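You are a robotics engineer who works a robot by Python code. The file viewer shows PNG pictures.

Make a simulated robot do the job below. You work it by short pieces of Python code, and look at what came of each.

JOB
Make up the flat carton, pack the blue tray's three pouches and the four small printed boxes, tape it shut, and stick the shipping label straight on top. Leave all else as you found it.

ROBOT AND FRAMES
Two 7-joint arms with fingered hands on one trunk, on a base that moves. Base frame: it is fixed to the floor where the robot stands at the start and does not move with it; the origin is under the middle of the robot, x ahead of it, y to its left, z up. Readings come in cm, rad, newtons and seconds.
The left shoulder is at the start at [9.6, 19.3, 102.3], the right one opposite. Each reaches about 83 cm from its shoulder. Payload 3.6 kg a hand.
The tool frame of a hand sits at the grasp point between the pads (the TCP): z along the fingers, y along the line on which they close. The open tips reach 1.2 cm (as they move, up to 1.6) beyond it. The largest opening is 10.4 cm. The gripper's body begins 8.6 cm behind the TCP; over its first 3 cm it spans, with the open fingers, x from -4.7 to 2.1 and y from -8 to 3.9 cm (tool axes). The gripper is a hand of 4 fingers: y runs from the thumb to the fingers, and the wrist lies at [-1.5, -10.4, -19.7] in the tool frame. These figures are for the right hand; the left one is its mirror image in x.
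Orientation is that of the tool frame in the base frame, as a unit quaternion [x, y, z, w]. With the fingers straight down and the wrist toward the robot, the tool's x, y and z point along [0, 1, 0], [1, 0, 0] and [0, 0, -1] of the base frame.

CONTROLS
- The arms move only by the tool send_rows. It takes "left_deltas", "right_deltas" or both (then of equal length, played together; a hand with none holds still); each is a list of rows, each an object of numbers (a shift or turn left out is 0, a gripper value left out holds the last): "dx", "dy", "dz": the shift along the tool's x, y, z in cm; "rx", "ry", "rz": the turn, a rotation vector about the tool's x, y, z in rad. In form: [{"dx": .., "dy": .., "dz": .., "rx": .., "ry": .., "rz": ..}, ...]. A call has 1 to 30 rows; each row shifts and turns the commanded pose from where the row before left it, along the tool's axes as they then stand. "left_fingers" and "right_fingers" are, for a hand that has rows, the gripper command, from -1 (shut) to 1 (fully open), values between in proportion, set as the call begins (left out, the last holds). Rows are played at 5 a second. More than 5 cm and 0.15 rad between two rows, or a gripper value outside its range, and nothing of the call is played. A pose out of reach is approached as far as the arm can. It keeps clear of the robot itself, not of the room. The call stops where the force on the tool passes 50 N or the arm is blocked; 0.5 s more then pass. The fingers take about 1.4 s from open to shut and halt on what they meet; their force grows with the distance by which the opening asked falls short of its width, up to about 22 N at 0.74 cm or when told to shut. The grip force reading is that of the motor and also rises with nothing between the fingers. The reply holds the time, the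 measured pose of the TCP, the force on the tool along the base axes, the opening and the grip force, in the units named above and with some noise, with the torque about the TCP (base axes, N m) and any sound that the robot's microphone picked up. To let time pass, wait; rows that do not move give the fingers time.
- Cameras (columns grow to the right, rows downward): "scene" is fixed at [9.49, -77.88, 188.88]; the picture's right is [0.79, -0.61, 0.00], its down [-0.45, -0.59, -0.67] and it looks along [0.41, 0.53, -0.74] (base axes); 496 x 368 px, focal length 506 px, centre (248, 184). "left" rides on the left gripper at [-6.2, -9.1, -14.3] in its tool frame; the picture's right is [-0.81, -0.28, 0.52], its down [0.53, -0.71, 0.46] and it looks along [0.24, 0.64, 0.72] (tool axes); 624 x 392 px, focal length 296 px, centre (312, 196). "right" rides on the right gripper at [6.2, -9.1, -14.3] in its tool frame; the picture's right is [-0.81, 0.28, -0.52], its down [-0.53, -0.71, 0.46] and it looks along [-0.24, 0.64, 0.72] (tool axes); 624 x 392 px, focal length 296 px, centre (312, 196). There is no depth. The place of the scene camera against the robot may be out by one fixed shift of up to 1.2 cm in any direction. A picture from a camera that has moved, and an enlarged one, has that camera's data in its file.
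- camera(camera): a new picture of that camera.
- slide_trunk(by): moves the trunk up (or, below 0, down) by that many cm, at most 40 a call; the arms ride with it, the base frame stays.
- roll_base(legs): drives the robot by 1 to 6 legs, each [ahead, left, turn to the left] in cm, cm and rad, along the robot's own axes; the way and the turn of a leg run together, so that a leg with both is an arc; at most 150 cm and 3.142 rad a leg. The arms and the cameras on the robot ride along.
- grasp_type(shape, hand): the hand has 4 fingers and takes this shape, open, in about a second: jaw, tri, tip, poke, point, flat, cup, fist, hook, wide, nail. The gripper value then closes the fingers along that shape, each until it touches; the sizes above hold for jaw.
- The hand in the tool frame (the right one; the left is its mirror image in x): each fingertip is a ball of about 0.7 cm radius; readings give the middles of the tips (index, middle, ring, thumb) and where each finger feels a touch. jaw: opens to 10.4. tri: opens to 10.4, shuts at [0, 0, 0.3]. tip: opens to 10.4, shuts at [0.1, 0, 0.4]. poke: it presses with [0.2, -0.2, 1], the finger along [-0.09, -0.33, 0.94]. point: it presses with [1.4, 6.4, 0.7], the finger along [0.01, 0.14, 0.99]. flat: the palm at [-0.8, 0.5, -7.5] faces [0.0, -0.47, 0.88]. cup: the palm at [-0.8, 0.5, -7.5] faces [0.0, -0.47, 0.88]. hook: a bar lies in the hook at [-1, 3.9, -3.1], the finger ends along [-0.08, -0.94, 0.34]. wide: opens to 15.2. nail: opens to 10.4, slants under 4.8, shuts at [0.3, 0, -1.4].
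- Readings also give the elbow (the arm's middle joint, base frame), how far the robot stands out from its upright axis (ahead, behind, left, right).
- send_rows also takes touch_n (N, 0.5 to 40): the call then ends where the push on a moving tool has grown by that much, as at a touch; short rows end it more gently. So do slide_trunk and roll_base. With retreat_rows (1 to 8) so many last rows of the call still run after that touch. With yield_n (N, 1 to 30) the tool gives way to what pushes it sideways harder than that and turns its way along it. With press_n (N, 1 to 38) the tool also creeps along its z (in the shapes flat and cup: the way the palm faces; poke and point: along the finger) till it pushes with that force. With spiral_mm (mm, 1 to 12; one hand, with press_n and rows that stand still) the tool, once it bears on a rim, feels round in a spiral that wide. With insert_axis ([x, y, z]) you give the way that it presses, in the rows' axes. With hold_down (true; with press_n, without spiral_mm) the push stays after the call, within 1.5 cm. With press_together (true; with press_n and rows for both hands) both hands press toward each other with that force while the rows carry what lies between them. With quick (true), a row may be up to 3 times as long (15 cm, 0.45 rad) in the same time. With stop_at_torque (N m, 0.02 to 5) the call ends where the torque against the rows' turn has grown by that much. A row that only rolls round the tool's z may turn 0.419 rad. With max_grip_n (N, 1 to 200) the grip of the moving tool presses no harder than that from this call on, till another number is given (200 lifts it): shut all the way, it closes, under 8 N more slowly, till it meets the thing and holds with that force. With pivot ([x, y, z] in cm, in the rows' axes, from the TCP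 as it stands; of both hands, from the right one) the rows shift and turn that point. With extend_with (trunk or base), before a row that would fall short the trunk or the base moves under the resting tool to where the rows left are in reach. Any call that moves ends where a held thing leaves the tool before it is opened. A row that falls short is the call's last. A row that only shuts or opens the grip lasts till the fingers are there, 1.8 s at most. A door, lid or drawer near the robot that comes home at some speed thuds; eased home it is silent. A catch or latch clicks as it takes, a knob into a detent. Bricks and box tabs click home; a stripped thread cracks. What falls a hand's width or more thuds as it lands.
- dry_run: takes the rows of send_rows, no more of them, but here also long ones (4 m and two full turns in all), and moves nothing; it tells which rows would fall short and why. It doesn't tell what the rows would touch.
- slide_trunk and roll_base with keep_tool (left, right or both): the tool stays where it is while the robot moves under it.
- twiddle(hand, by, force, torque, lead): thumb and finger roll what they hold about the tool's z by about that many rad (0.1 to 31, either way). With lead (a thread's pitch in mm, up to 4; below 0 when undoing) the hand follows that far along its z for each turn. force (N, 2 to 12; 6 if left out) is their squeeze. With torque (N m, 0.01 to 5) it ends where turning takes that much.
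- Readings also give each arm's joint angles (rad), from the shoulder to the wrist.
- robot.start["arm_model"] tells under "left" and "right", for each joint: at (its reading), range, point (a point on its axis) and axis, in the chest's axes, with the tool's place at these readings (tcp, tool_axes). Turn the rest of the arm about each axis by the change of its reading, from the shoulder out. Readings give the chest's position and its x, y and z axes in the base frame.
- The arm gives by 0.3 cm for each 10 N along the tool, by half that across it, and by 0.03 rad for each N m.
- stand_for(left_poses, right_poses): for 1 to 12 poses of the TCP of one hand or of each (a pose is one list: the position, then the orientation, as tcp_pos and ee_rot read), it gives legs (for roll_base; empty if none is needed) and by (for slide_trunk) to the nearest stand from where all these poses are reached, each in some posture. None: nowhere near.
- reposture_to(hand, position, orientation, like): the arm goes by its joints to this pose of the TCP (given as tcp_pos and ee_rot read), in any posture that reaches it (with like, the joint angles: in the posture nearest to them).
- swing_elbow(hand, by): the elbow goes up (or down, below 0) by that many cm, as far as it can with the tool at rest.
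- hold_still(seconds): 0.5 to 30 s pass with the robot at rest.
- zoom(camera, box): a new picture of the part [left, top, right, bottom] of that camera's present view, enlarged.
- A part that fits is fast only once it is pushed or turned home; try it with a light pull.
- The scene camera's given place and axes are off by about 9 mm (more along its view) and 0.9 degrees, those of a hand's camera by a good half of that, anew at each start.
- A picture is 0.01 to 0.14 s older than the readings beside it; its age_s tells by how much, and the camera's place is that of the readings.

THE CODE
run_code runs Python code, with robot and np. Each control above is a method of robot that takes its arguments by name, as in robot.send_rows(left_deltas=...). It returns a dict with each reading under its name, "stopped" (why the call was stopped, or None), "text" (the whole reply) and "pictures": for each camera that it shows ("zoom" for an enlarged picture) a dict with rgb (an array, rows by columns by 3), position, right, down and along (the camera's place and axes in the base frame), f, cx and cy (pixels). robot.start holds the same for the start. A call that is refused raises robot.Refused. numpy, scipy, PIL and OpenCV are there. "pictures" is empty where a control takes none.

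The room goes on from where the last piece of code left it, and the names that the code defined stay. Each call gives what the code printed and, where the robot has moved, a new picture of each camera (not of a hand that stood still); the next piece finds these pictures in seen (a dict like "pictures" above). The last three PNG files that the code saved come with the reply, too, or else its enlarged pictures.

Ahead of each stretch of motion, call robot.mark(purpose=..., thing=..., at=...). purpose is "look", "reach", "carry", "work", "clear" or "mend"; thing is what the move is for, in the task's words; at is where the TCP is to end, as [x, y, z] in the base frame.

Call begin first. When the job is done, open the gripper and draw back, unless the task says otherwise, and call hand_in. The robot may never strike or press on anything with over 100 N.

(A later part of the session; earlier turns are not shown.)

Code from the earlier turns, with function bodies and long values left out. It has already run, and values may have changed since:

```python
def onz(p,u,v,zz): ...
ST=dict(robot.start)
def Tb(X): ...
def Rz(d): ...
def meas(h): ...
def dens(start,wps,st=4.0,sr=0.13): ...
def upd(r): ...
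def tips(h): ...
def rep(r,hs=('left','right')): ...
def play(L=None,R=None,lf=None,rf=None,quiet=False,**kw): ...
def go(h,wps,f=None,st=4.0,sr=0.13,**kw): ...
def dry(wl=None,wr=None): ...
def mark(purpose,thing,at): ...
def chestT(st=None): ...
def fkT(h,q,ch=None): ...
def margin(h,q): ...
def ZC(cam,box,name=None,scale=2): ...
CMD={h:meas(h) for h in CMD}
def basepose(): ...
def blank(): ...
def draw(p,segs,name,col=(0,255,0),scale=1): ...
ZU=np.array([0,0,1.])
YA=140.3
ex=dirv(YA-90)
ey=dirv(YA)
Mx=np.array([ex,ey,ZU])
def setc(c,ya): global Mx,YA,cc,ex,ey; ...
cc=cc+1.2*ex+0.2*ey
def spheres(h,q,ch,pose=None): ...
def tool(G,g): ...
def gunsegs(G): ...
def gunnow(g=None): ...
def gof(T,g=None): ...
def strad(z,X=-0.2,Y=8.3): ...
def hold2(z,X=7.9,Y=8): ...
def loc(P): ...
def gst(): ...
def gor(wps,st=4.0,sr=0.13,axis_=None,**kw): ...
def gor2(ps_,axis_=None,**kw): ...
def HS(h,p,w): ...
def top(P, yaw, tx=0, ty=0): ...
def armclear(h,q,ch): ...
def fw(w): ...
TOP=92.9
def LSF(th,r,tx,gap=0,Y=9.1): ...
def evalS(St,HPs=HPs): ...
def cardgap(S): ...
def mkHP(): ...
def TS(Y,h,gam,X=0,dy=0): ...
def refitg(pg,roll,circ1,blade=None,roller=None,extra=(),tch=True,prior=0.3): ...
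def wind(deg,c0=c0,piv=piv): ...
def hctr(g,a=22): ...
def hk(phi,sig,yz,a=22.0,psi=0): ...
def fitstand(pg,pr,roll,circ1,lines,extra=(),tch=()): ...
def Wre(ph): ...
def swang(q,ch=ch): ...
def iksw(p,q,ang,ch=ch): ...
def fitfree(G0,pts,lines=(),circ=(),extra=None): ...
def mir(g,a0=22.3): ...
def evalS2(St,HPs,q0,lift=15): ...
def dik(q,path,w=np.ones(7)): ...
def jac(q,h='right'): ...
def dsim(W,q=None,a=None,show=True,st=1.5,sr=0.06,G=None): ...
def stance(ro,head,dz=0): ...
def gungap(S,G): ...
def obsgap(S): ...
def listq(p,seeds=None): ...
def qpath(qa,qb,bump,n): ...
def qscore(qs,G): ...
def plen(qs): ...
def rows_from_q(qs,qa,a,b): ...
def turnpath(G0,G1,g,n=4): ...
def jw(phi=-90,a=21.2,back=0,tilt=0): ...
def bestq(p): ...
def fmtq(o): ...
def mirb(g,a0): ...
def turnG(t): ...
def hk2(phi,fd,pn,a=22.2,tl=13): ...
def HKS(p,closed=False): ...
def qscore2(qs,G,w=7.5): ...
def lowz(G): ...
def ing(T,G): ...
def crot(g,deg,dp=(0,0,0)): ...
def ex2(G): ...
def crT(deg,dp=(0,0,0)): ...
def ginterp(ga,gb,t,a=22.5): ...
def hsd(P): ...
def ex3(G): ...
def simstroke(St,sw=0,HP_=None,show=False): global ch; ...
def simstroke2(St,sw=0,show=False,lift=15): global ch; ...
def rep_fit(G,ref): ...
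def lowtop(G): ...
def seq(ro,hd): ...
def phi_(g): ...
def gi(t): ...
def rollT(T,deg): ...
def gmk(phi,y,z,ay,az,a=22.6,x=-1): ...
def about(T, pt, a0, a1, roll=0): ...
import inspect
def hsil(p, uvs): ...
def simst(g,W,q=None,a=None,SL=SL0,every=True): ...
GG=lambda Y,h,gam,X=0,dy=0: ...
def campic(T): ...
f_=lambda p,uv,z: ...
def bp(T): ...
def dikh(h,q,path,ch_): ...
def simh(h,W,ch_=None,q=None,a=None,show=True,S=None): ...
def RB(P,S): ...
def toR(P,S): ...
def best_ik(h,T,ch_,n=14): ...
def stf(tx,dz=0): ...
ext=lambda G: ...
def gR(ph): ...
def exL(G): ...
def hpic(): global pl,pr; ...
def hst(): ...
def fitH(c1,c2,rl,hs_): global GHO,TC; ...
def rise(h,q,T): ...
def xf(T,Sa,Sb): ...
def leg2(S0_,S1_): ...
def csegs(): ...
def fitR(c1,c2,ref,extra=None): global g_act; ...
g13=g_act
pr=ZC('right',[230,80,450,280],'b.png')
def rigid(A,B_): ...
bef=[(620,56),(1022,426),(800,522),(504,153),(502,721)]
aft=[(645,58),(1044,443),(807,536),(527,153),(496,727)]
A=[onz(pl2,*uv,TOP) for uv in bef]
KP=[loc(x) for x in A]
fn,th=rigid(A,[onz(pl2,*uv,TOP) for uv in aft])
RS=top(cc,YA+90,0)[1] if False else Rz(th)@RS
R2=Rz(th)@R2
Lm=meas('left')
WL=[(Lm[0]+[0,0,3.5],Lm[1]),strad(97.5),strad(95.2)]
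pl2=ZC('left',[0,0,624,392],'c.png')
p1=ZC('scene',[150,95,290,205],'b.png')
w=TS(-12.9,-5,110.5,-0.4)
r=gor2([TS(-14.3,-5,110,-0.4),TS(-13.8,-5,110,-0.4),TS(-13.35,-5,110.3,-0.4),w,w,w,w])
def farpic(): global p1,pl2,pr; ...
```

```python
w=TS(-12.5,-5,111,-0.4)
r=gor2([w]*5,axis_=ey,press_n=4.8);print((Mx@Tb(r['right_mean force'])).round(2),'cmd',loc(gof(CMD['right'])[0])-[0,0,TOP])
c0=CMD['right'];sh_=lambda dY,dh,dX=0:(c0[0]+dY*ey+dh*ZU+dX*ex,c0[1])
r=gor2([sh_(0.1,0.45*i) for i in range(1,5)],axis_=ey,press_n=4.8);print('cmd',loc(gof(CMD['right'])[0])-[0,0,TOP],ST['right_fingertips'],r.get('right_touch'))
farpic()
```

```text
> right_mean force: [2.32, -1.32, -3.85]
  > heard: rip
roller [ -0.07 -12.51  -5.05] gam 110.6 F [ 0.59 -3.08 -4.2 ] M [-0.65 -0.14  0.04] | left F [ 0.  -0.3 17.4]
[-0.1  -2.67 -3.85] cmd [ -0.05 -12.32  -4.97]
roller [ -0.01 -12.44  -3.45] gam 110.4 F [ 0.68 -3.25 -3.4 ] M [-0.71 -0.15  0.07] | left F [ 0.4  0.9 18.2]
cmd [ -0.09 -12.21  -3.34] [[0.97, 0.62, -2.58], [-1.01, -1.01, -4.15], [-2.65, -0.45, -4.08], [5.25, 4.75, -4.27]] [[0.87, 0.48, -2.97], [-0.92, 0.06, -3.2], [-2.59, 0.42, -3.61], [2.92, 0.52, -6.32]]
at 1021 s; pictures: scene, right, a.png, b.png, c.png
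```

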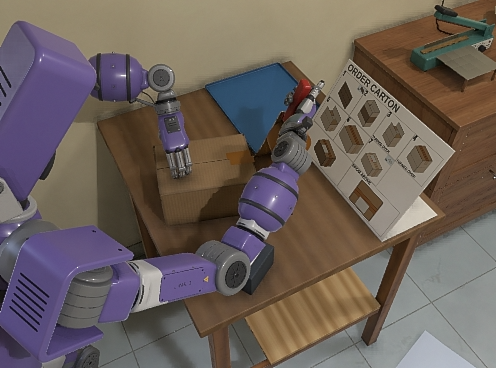

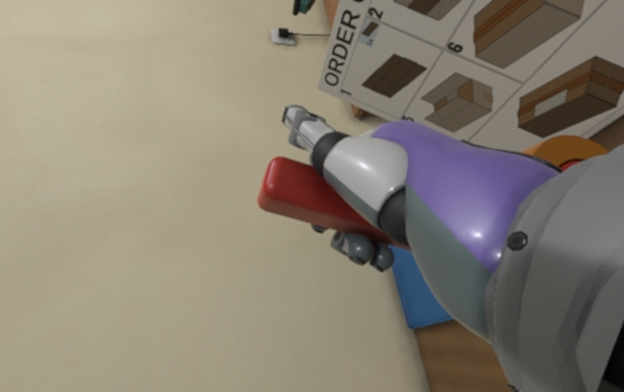

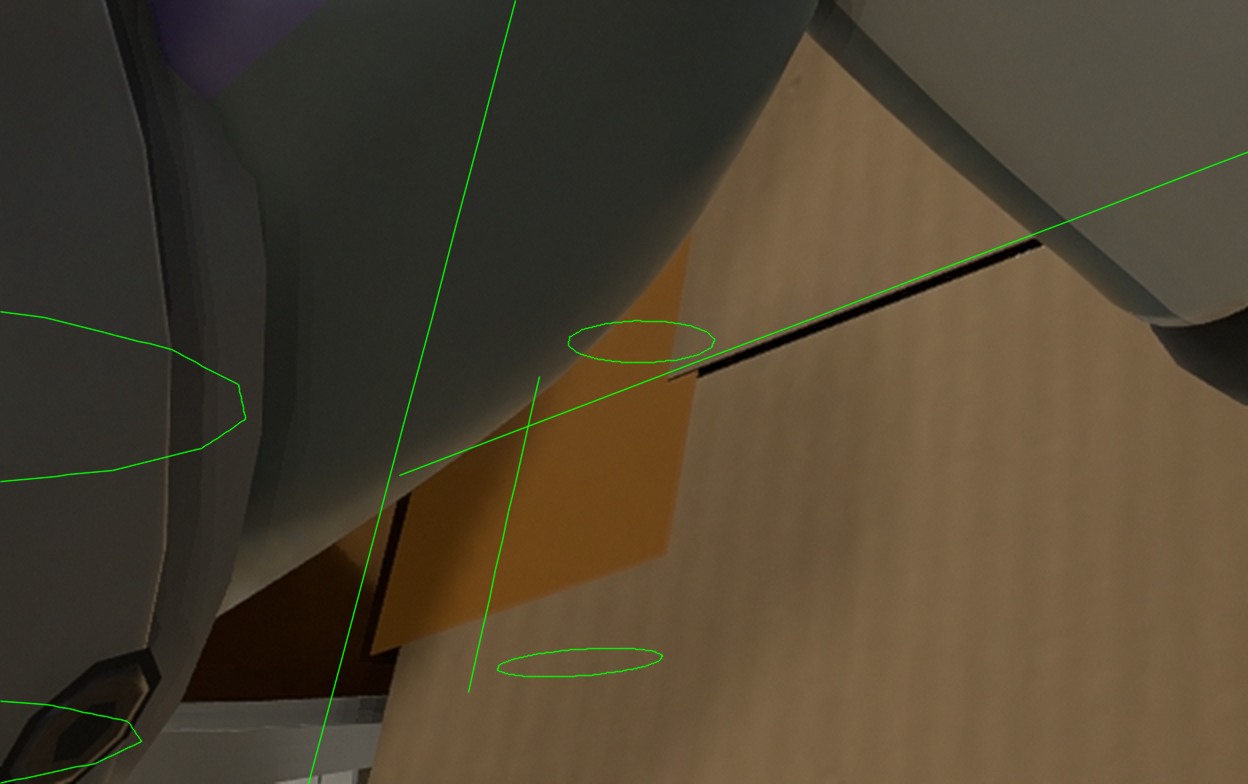

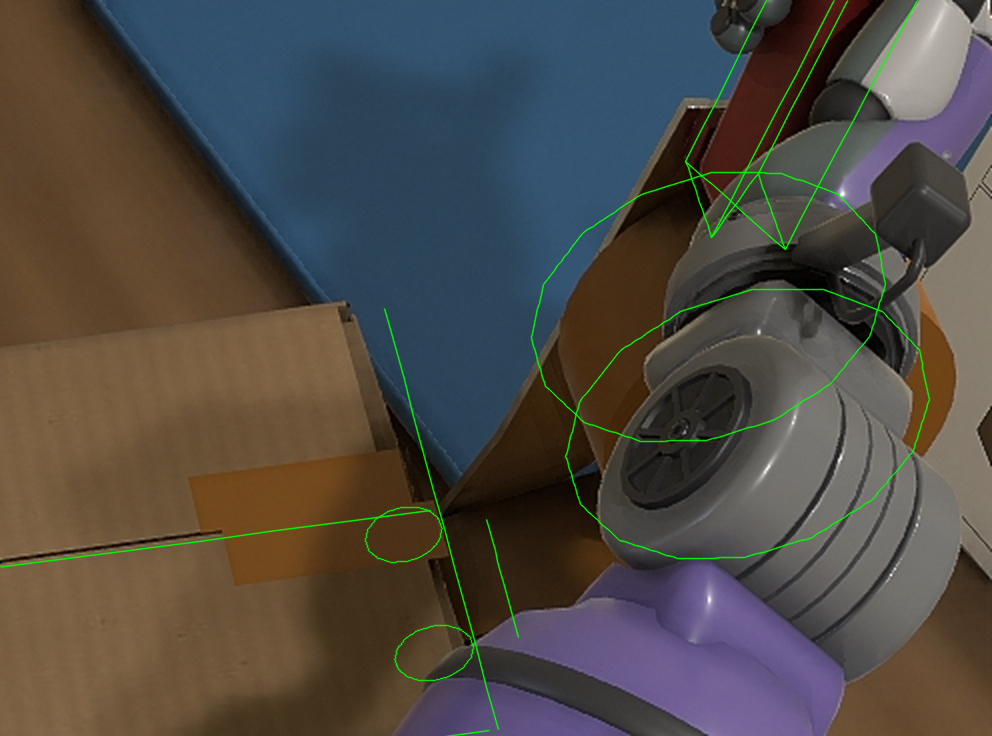

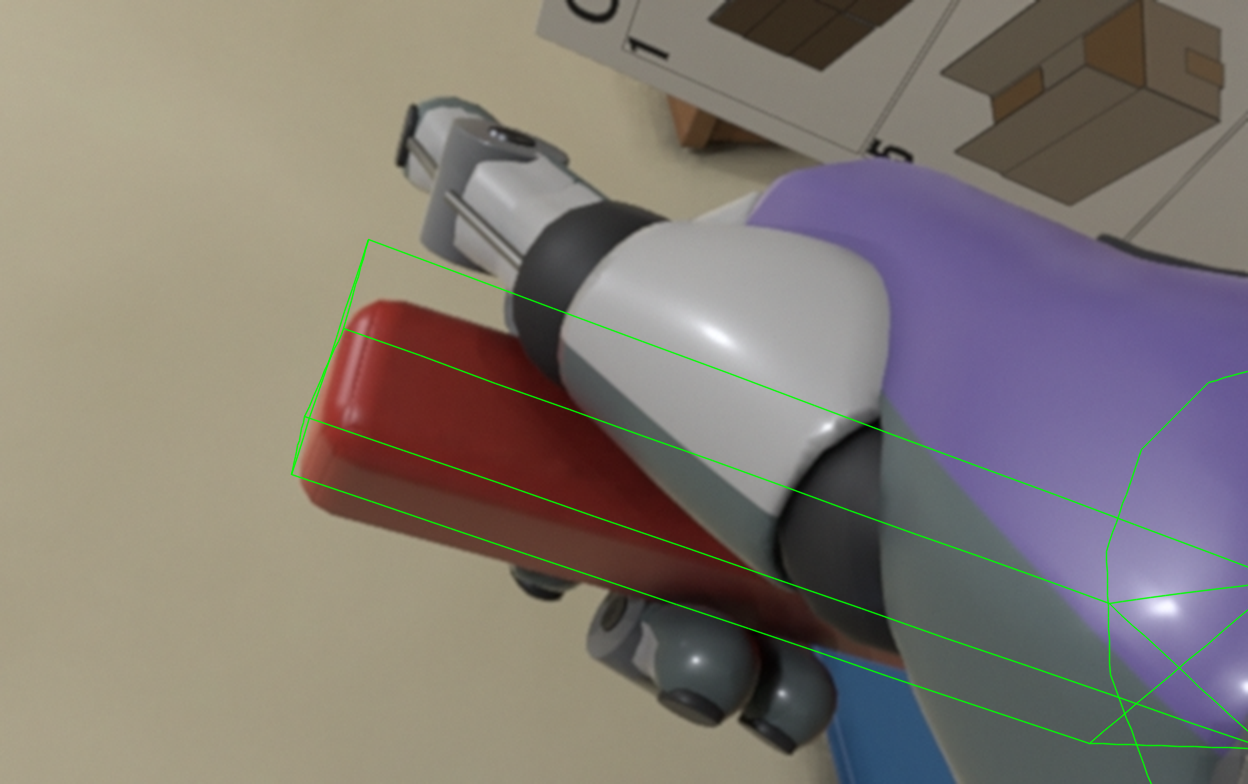

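```python
c0=CMD['right']
r=gor2([sh_(0.4,0),sh_(0.8,0),sh_(0.8,0),sh_(0.8,0),sh_(0.8,0)]);print((Mx@Tb(r['right_mean force'])).round(2),'cmd',loc(gof(CMD['right'])[0])-[0,0,TOP],ST['right_fingertips'],r.get('right_touch'))
farpic()
```

```text
> right_mean force: [4.53, -2.24, -3.79]
roller [ -0.18 -12.    -3.57] gam 109.4 F [ 0.67 -5.18 -3.9 ] M [-1.15 -0.14  0.15] | left F [ 0.5  0.5 17.7]
[ 0.11 -5.05 -3.79] cmd [ -0.09 -11.41  -3.34] [[0.66, 0.64, -2.58], [-1.01, -1.01, -4.15], [-2.65, -0.45, -4.08], [5.25, 4.75, -4.27]] [[0.76, 0.45, -2.99], [-0.84, 0.14, -3.15], [-2.46, 0.47, -3.59], [3.01, 0.33, -6.25]]
at 1022 s; pictures: scene, right, a.png, b.png, c.png
```

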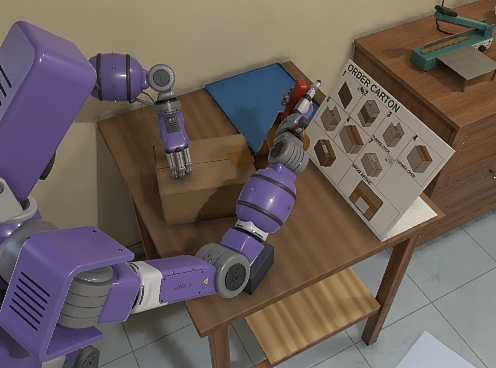

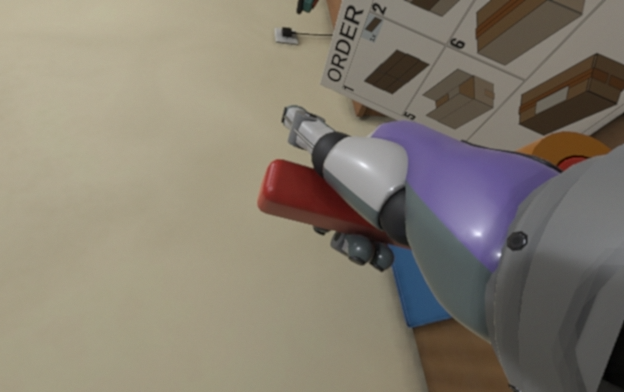

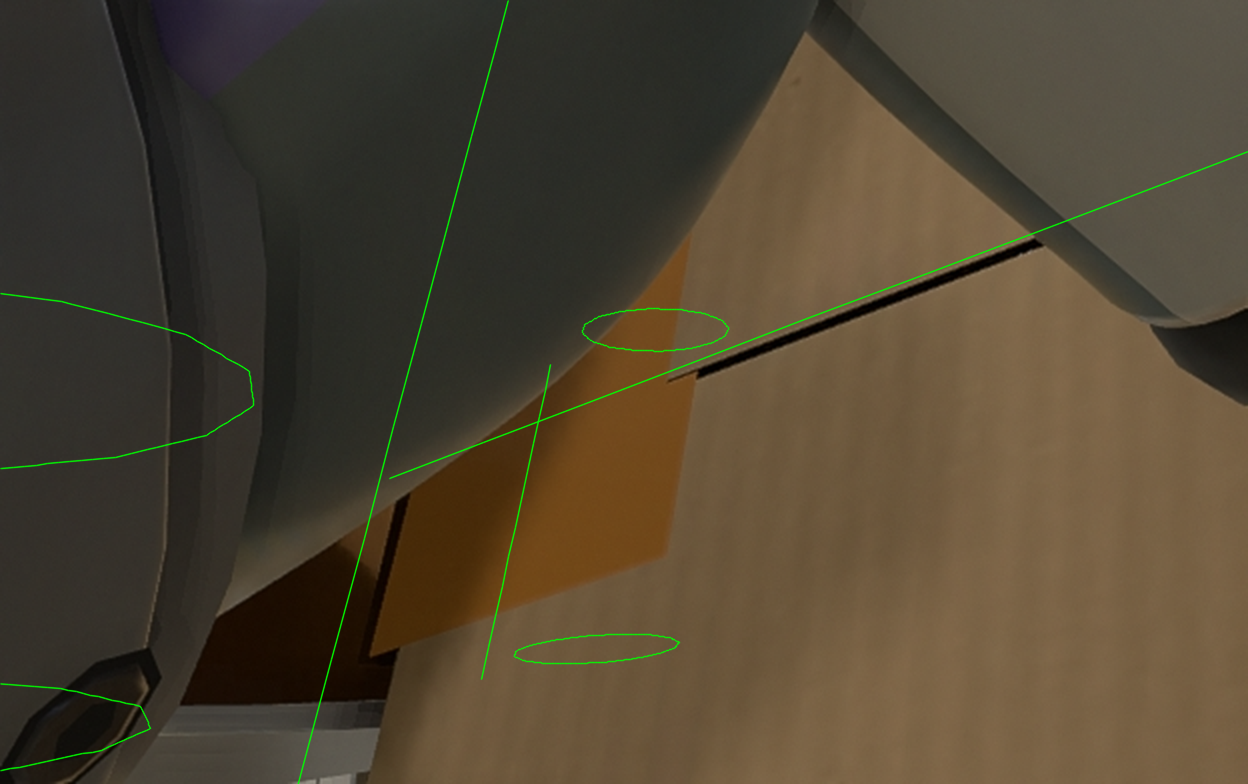

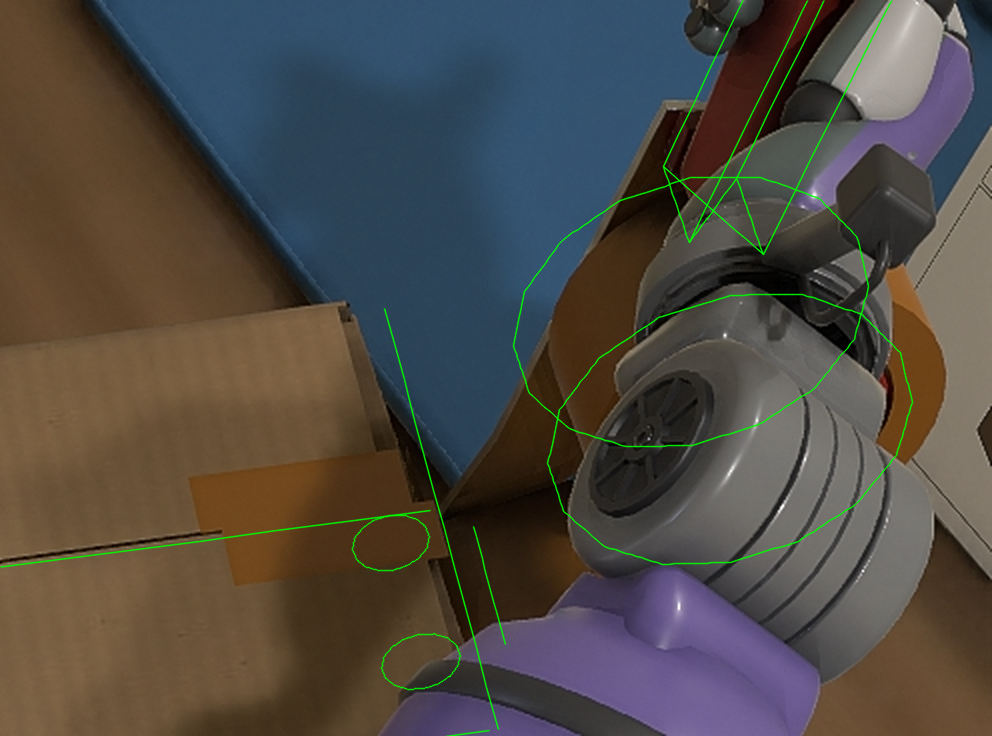

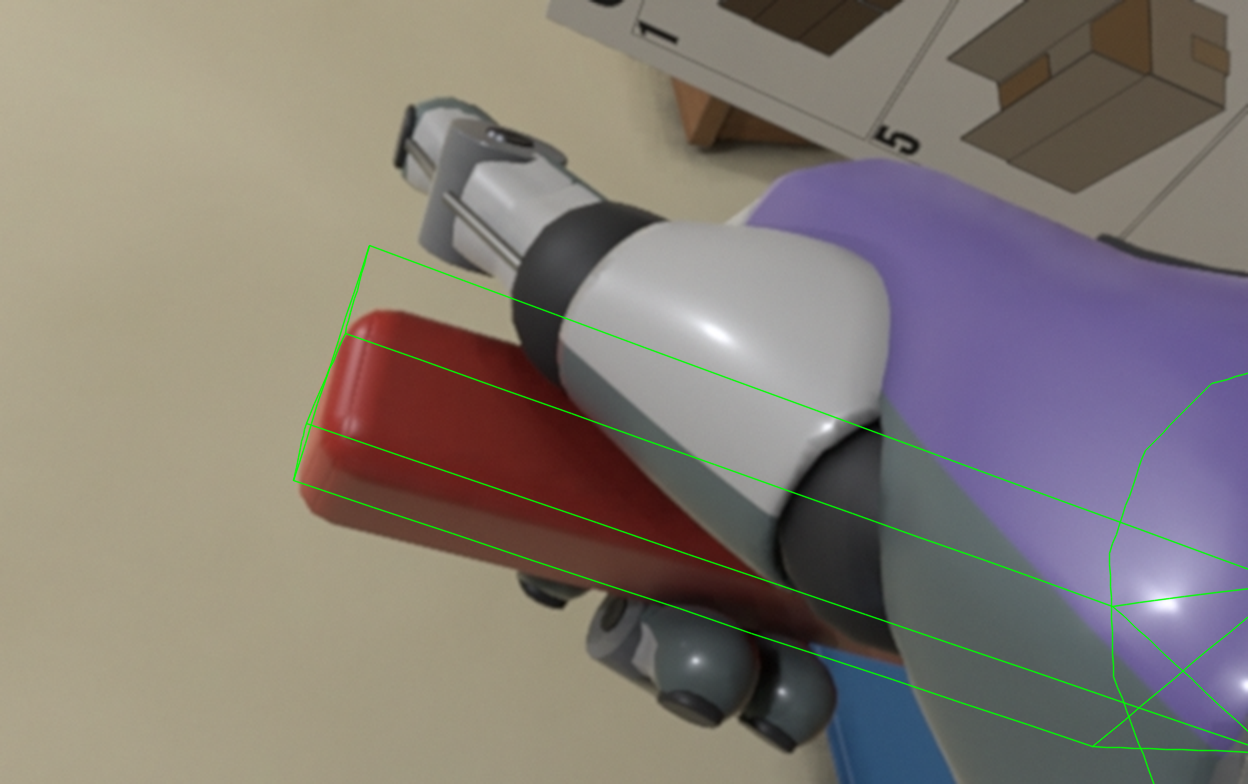

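```python
def pivg(g,deg):
    Q=Rz(deg);pv=np.array([23,3.6,0]);return (pv+Q@(g[0]-pv),Q@g[1])
g14=pivg(g13,2.7);g_act=g14
G=gof(CMD['right']);c_=loc(G[0])-[0,0,TOP];gam0=np.degrees(np.arctan2(G[1][2,0],G[1][:,0]@ey));print(c_,gam0)
mark('work','roll the tape up the far wall and over the edge',TS(-12.9,1.45,85,-0.1)[0])
X0=-0.1
P=[TS(c_[1]-0.1,c_[2]+0.45*i,gam0-0.15*i,X0) for i in range(1,7)]
r=gor2(P)
P=[TS(-12.9,-0.6,105,X0),TS(-13.25,-0.2,103,X0),TS(-13.5,0.25,100,X0),TS(-13.55,0.7,97,X0),TS(-13.45,0.95,94,X0),TS(-13.3,1.15,91,X0),TS(-13.1,1.3,88,X0),TS(-12.9,1.45,85,X0)]
r=gor2(P+[P[-1]]*2);print((Mx@Tb(r['right_mean force'])).round(2),ST['right_fingertips'],r.get('right_touch'))
farpic()
```

```text
[ -0.09 -12.37  -3.87] 108.30000000000001
  > heard: rip
roller [ -0.07 -13.04  -1.42] gam 106.0 F [-0.33 -4.57 -3.8 ] M [-1.09 -0.15  0.11] | left F [ 0.3  0.1 18.1]
  > right_mean force: [-0.07, 0.2, -4.03]
roller [  0.14 -12.82   1.48] gam 85.3 F [-0.4   0.13 -4.4 ] M [ 0.21 -0.18  0.  ] | left F [ 1.   0.5 17.3]
[ 0.15  0.15 -4.03] [[0.77, 0.5, -2.69], [-1.05, -1.12, -4.32], [-2.56, -0.67, -4.07], [5.2, 4.78, -4.4]] [[0.98, 0.38, -3.03], [-0.92, -0.01, -3.28], [-2.63, 0.28, -3.67], [3.02, 0.55, -6.35]]
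at 1027 s; pictures: scene, right, a.png, b.png, c.png
```

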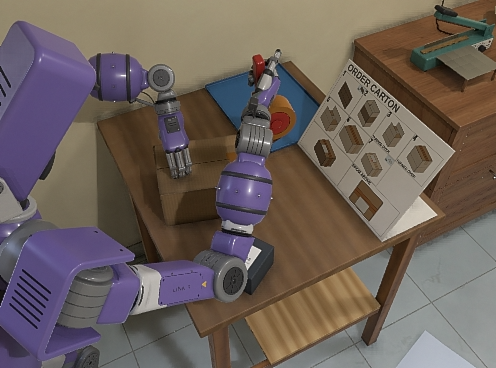

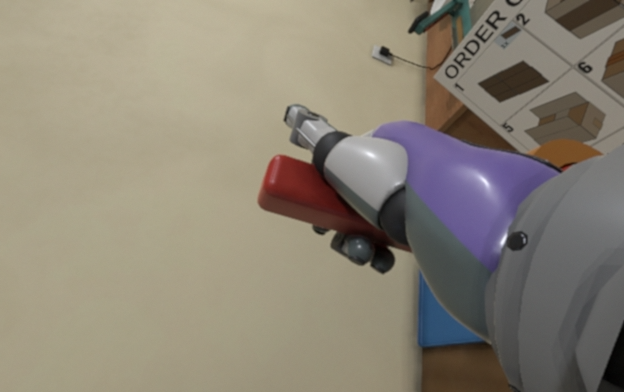

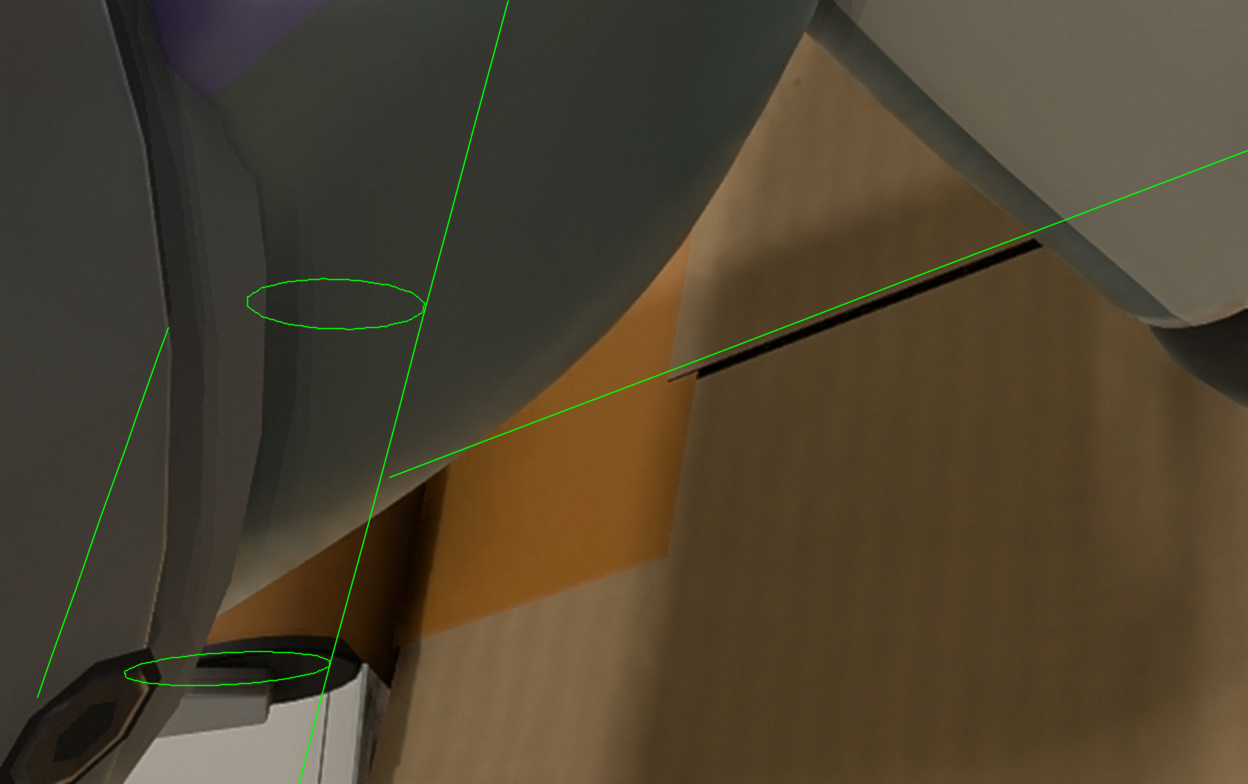

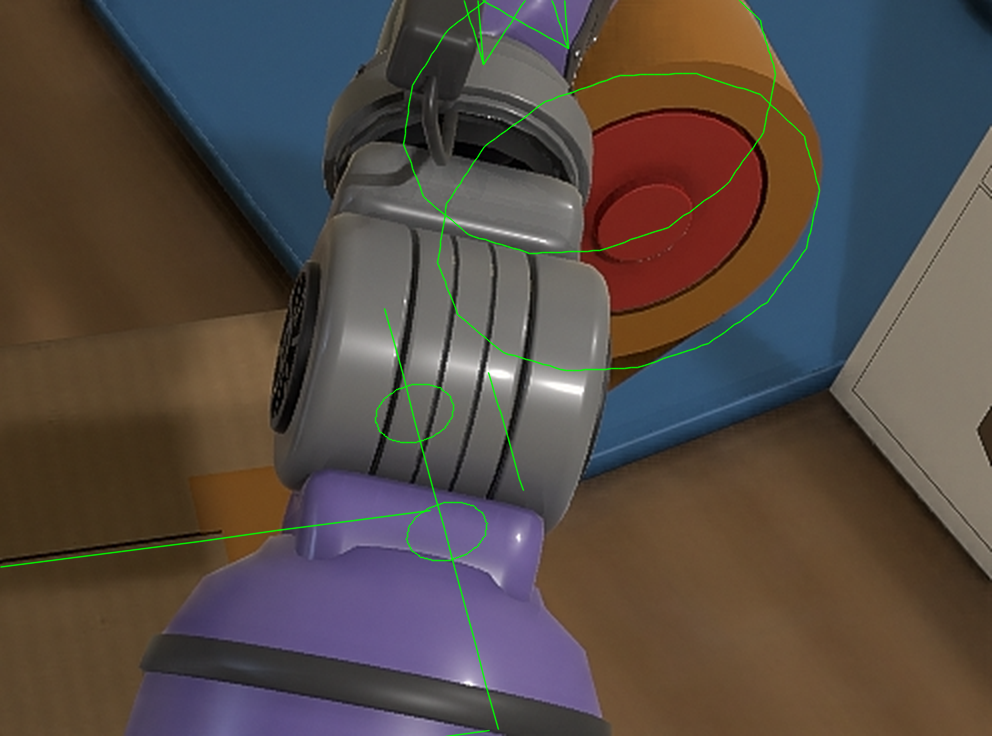

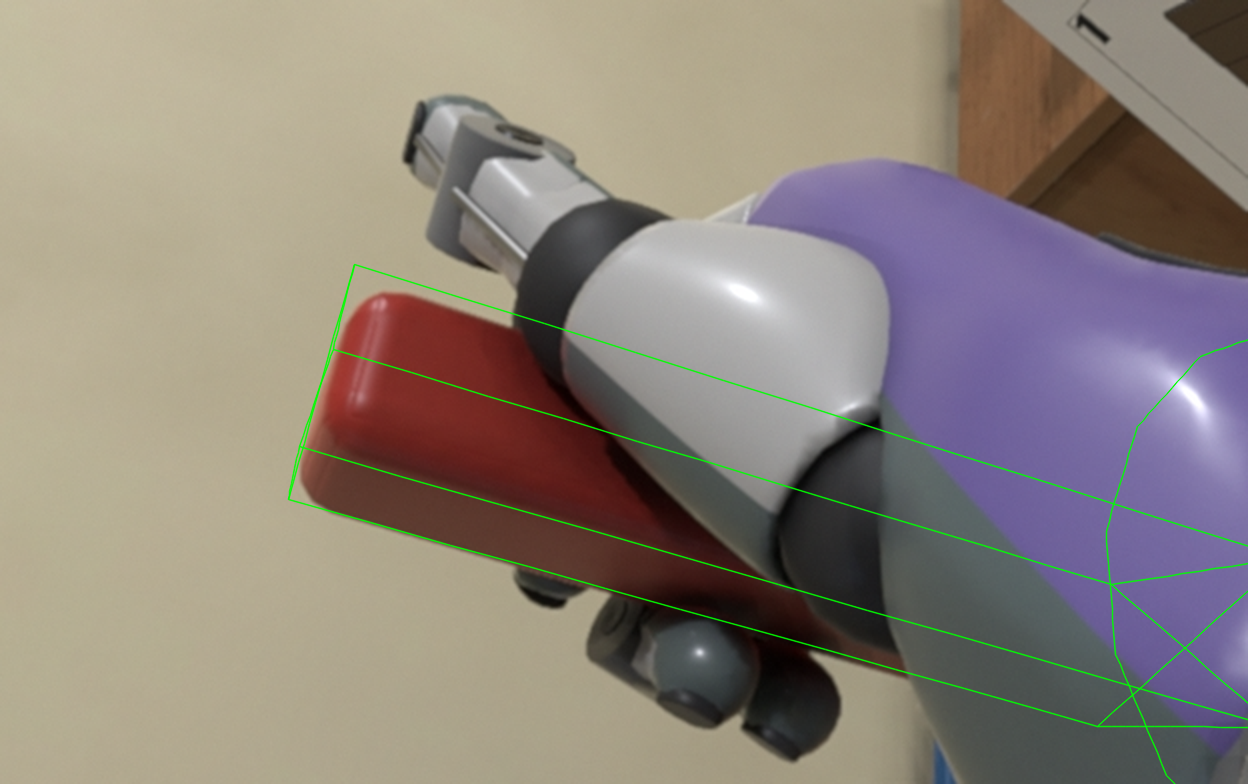

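```python
pr2=ZC('right',[420,60,624,260],'a.png');blank()
```

```text
at 1027 s; pictures: a.png, x.png
```

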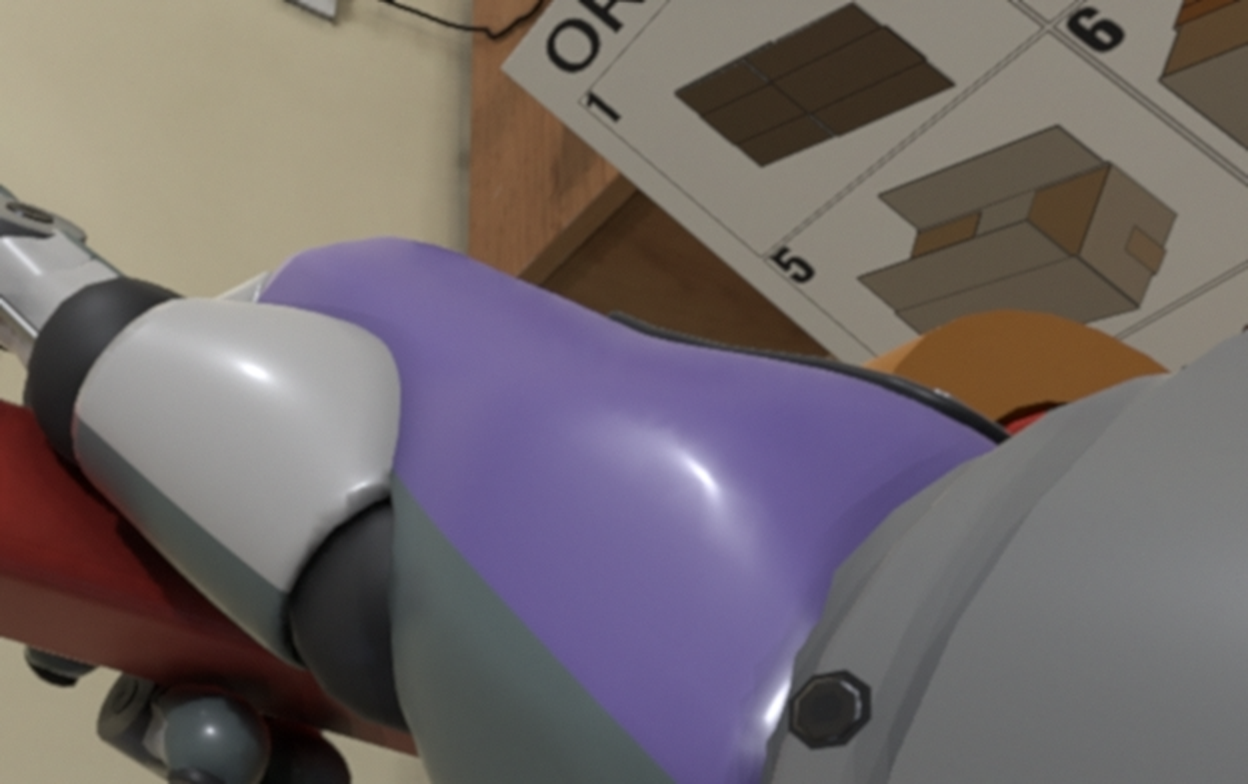

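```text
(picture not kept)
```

```python
TC=[t for t in r['right_touch'] if t]
s2=hsil(pr,[(360,521),(520,566),(880,672),(430,301),(510,328),(322,380)])
G=fitfree(gunnow(),[(p1,(645,222),(10.5,5.95,-3.2))],[],[(pl2,[(215,646),(260,638),(310,636),(345,646),(361,662),(345,684),(310,697),(272,702)],(0,0,2.55,1.2)),(p1,[(600,92),(660,66),(720,62),(780,88),(822,160),(790,250),(720,318),(640,352)],(10.5,5.95,-2.45,5.4)),(pr2,[(900,362),(950,322),(1005,310),(1070,322),(1150,362)],(10.5,5.95,-2.45,5.4))],lambda G:s2(G)+[0.3*x for x in ex3(G)])
g15=rep_fit(G,g14);print(phi_(g15),lowtop(G))
draw(pl2,gunsegs(G),'a.png');draw(p1,gunsegs(G),'b.png');draw(pr2,gunsegs(G),'c.png')
```

```text
res [ 0.07  0.28  0.01  0.04  0.08  0.07  0.16  0.16  0.13  0.07  0.29  0.1   0.04  0.1   0.11  0.09  0.09  0.02  0.13  0.09  0.07  0.02  0.04 -0.04 -0.02  0.09 -0.03 -0.05  0.39  0.12  0.14  0.14  0.06]
roller [  0.23 -13.08   1.22] c axis [0.99 0.15 0.02] gam 84.5 g [25.36  2.15  4.91] [-2.06  0.77 -5.72] vs ref [-8.5 -2.3  1. ] [0.41 0.45 0.46 0.21]
14.991715426990242 -0.04166687931616764
at 1027 s; pictures: a.png, b.png, c.png
```

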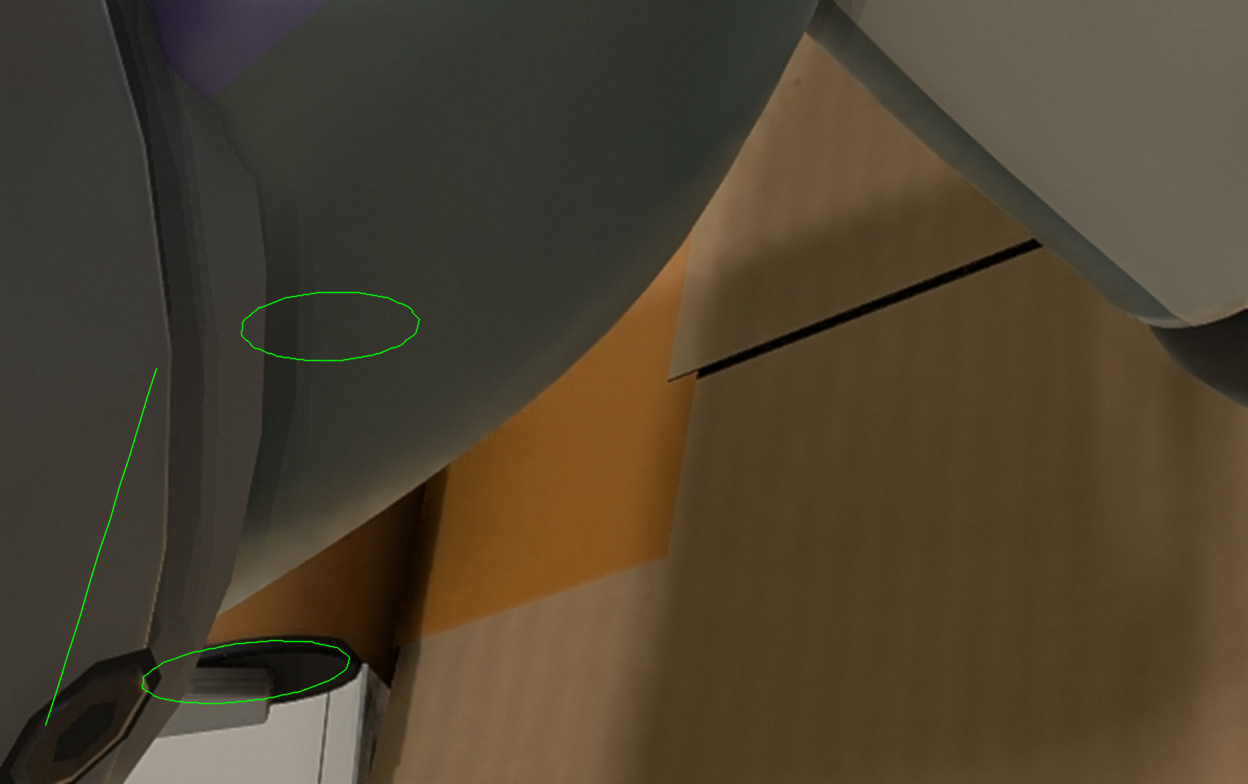

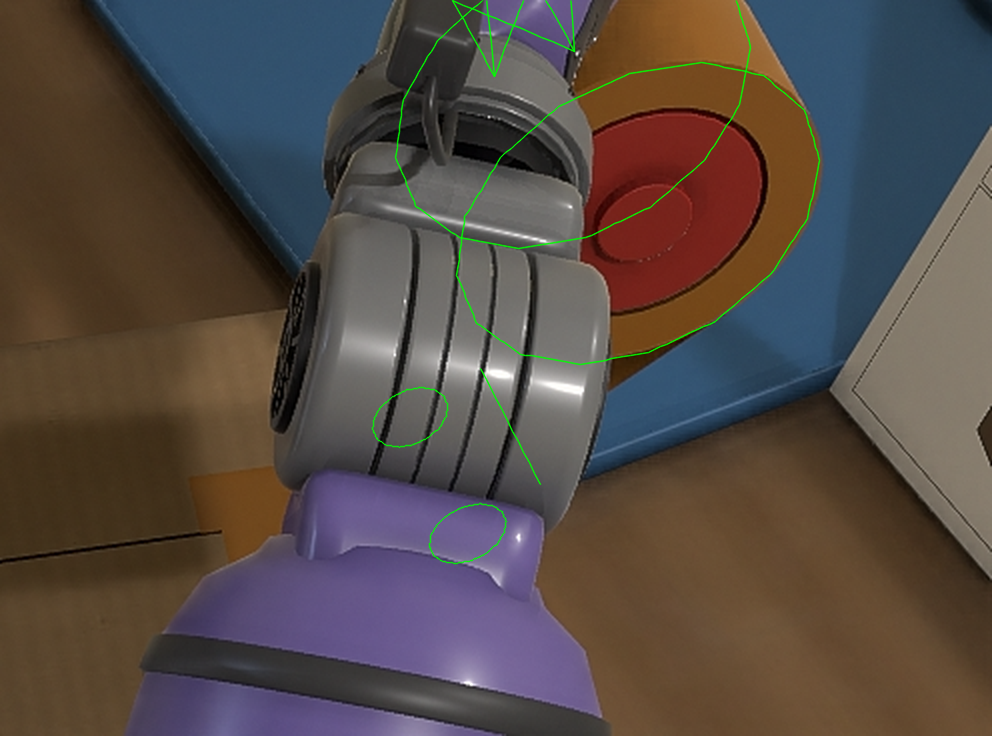

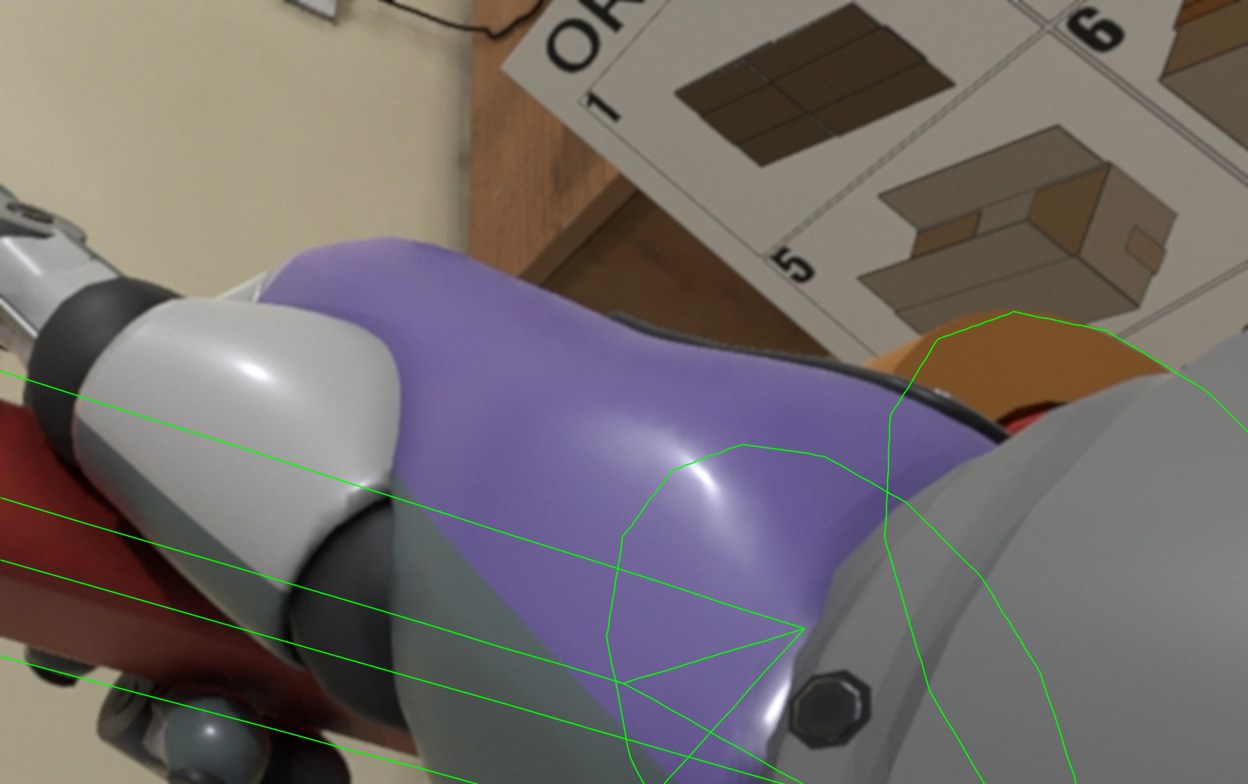

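```python
g_act=g15;ch=chestT()
SL0=np.r_[spheres('left',np.array(ST['left_joint angles']),ch),HS('left',meas('left'),6)]
qh,_,_=simh('left',[strad(98),hold2(98,7.8,9),hold2(93.6,7.8,9)],a=meas('left'),show=False);SL2=np.r_[spheres('left',qh,ch),HS('left',hold2(93.6,7.8,9),0)]
q,a=simst(g15,[GG(-12.6,1.3,82),GG(-8,1.2,80),GG(-3,1.2,80)],SL=SL0)
simst(g15,[GG(4,1.2,72),GG(12,1.2,54),GG(14.2,0,44),GG(14.2,-5,38),GG(14.2,-5,52)],q,a,SL2);blank()
```

```text
[ -0.  -12.6   1.3] gam 82 [ 1.3  0.2 -0.3  1.7  0.5 -0.7  1.7] e0.0 m0.58 (4.8, 'label') gun (-0.2, 'carton') L 15.1 elb [ 41. -18.  96.]
[-0.  -8.   1.2] gam 80 [ 1.2  0.1 -0.3  1.9  0.3 -0.8  1.7] e0.0 m0.49 (4.0, 'label') gun (-0.2, 'carton') L 10.2 elb [ 39. -17.  94.]
[ 0.  -3.   1.2] gam 80 [ 1.1 -0.  -0.3  2.   0.2 -0.8  1.8] e0.0 m0.40 (3.9, 'label') gun (-0.1, 'carton') L 5.4 elb [ 36. -15.  93.]
[0.  4.  1.2] gam 72 [ 0.9 -0.1 -0.5  2.1 -0.1 -0.9  1.7] e0.0 m0.27 (4.9, 'label') gun (-0.2, 'carton') L 3.7 elb [ 30. -12.  90.]
[ 0.  12.   1.2] gam 54 [ 0.7 -0.2 -0.9  2.2 -0.6 -0.7  1.6] e0.0 m0.16 (7.6, 'table') gun (-0.4, 'carton') L 1.5 elb [ 21. -12.  88.]
[ 0.  14.2  0. ] gam 44 [ 0.6 -0.2 -1.   2.1 -0.9 -0.6  1.7] e0.0 m0.17 (13.3, 'table') gun (-0.7, 'carton') L 2.5 elb [ 17. -14.  87.]
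[ 0.  14.2 -5. ] gam 38 [ 0.3 -0.2 -0.9  2.  -1.3 -0.2  1.9] e0.0 m0.16 (16.5, 'table') gun (0.1, 'carton') L 3.7 elb [ 11. -16.  87.]
[ 0.  14.2 -5. ] gam 52 [ 0.5 -0.2 -0.9  2.1 -0.9 -0.5  1.8] e0.0 m0.18 (16.9, 'table') gun (0.1, 'carton') L 3.1 elb [ 16. -15.  87.]
at 1027 s; pictures: x.png
```

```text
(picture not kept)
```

```python
q0=np.array(ST['right_joint angles']);a0_=swang(q0,ch);print(a0_,fkT('right',q0,ch)[2][3])
ST2=[GG(-12.6,1.3,82),GG(-8,1.2,80),GG(-3,1.2,80),GG(4,1.2,72),GG(12,1.2,54),GG(14.2,0,44),GG(14.2,-5,38),GG(14.2,-5,52)]
for sw in(0,-10,-20,-30,-40,-50):
    q=q0
    for an in np.linspace(a0_,a0_+sw,6)[1:]: q,_=iksw(meas('right'),q,an,ch)
    ps_=dens(CMD['right'],[tool(G,g15) for G in ST2],1.5,0.06);o=dikh('right',q,ps_,ch);Q=np.array(o)
    print(sw,q.round(2),'dz %.1f'%(fkT('right',q,ch)[2][3][2]-fkT('right',q0,ch)[2][3][2]),'m%.2f'%min(margin('right',x) for x in o),'q2min %.2f'%Q[:,1].min(),'q6',Q[:,5].min().round(2),Q[:,5].max().round(2),'|q6|',np.abs(Q[:,5]).min().round(2),min(armclear('right',x,ch) for x in o),'end',o[-1].round(1),toR(fkT('right',o[-1],ch)[2][3],basepose()).round(0))
dry(None,[tool(G,g15) for G in ST2]);blank()
```

```text
-24.689661614385727 [ 43.32 -21.43  98.41]
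0 [ 1.31  0.3  -0.31  1.58  0.89 -0.6   1.53] dz -0.1 m0.16 q2min -0.24 q6 -0.87 -0.22 |q6| 0.22 (3.9, 'label') end [ 0.5 -0.2 -0.9  2.1 -0.9 -0.5  1.8] [  9. -11.  87.]
-10 [ 1.36  0.41 -0.46  1.58  0.88 -0.5   1.69] dz 1.6 m0.23 q2min -0.17 q6 -0.89 -0.46 |q6| 0.46 (4.1, 'label') end [ 0.6 -0.1 -1.   2.1 -1.  -0.6  2. ] [ 12. -13.  87.]
-20 [ 1.43  0.52 -0.61  1.58  0.82 -0.4   1.89] dz 3.7 m0.30 q2min -0.10 q6 -0.91 -0.47 |q6| 0.47 (4.3, 'label') end [ 0.7 -0.1 -1.1  2.1 -1.  -0.7  2.1] [ 16. -15.  87.]
-30 [ 1.52  0.61 -0.79  1.58  0.68 -0.31  2.16] dz 6.3 m0.32 q2min -0.04 q6 -1.0 -0.4 |q6| 0.4 (4.2, 'label') end [ 0.9  0.  -1.2  2.1 -1.  -0.9  2.3] [ 21. -17.  89.]
-40 [ 1.63  0.68 -0.99  1.58  0.42 -0.24  2.56] dz 9.2 m0.32 q2min 0.02 q6 -1.19 -0.34 |q6| 0.34 (4.1, 'label') end [ 1.2  0.1 -1.4  2.1 -0.9 -1.1  2.5] [ 28. -19.  93.]
-50 [ 1.77  0.74 -1.21  1.58 -0.01 -0.22  3.11] dz 12.3 m0.00 q2min 0.01 q6 -1.44 -0.31 |q6| 0.31 (7.1, 'label') end [ 1.5  0.1 -1.7  2.1 -0.8 -1.4  2.7] [ 34. -19. 100.]
every row is in reach
right fingertips at the last pose, as now bent (base frame): [[35.2, 19.6, 110.4], [34.3, 18.2, 108.0], [35.4, 18.3, 106.7], [36.9, 17.4, 116.1]]
at 1027 s; pictures: scene, x.png
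```

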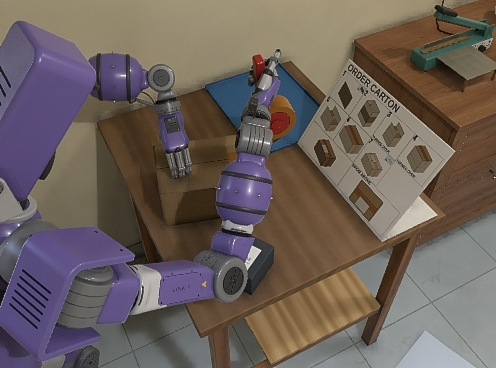

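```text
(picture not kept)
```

```python
mark('work','roll the tape along the seam',TS(-3,1.2,80)[0])
r=upd(robot.swing_elbow(hand='right',by=6));rep(r,['right']);CMD['right']=(meas('right')[0],meas('right')[1])
r=gor([TS(-12.7,1.35,82)],st=1,sr=0.05)
w=TS(-12.4,1.2,81.5)
r=gor2([w]*5,axis_=-ZU,press_n=6.5);print('cmd',loc(gof(CMD['right'])[0])-[0,0,TOP],(Mx@Tb(r['right_mean force'])).round(2),ST['right_fingertips'])
def toppic(box=[40,250,330,392]):
    global pl2,pr
    pl2=ZC('left',box,'c.png');draw(pl2,csegs()+gunsegs(gunnow()),'a.png');pr=ZC('right',[230,80,624,280],'c.png');draw(pr,gunsegs(gunnow()),'b.png');blank()
toppic()
```

```text
t 1028.0 stopped: None
  right p [ 69.53  14.85 119.8 ] err [0.25 0.24 0.15] 0.5deg F [ 0.38  0.77 -3.8 ] M [0.24 0.17 0.  ] gap 1.27 grip 21.9 
      q [ 1.5   0.59 -0.76  1.57  0.72 -0.33  2.1 ] elbow [ 46.49 -28.23 104.28]
  > left_still pressing with: 18
  > left_touch: [[-1.01, 3.87, 1.22], [1.28, 3.52, 1.1], -, [-0.35, -4.29, 1.11]]
  > right_touch: [[0.9, 0.33, -3.17], [-0.92, -0.01, -3.27], [-2.65, 0.29, -3.58], [2.93, 0.53, -6.4]]
  > stops so far: 1
  > stops so far: 1
roller [  0.13 -12.53   1.16] gam 82.1 F [-1.07 -0.11 -3.4 ] M [ 0.24 -0.18 -0.01] | left F [-0.1  0.5 17.4]
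  > right_mean force: [0.13, 0.6, 3.54]
  > heard: rip
roller [ -0.09 -12.51   1.04] gam 81.0 F [1.34 0.25 2.  ] M [0.07 0.04 0.03] | left F [-0.5  1.1 17.8]
cmd [ -0.15 -12.31   1.04] [0.59 0.16 3.54] [[0.77, 0.5, -2.69], [-1.05, -1.12, -4.32], [-2.56, -0.82, -4.07], [5.1, 4.89, -4.28]]
at 1030 s; pictures: scene, right, c.png, b.png, x.png
```

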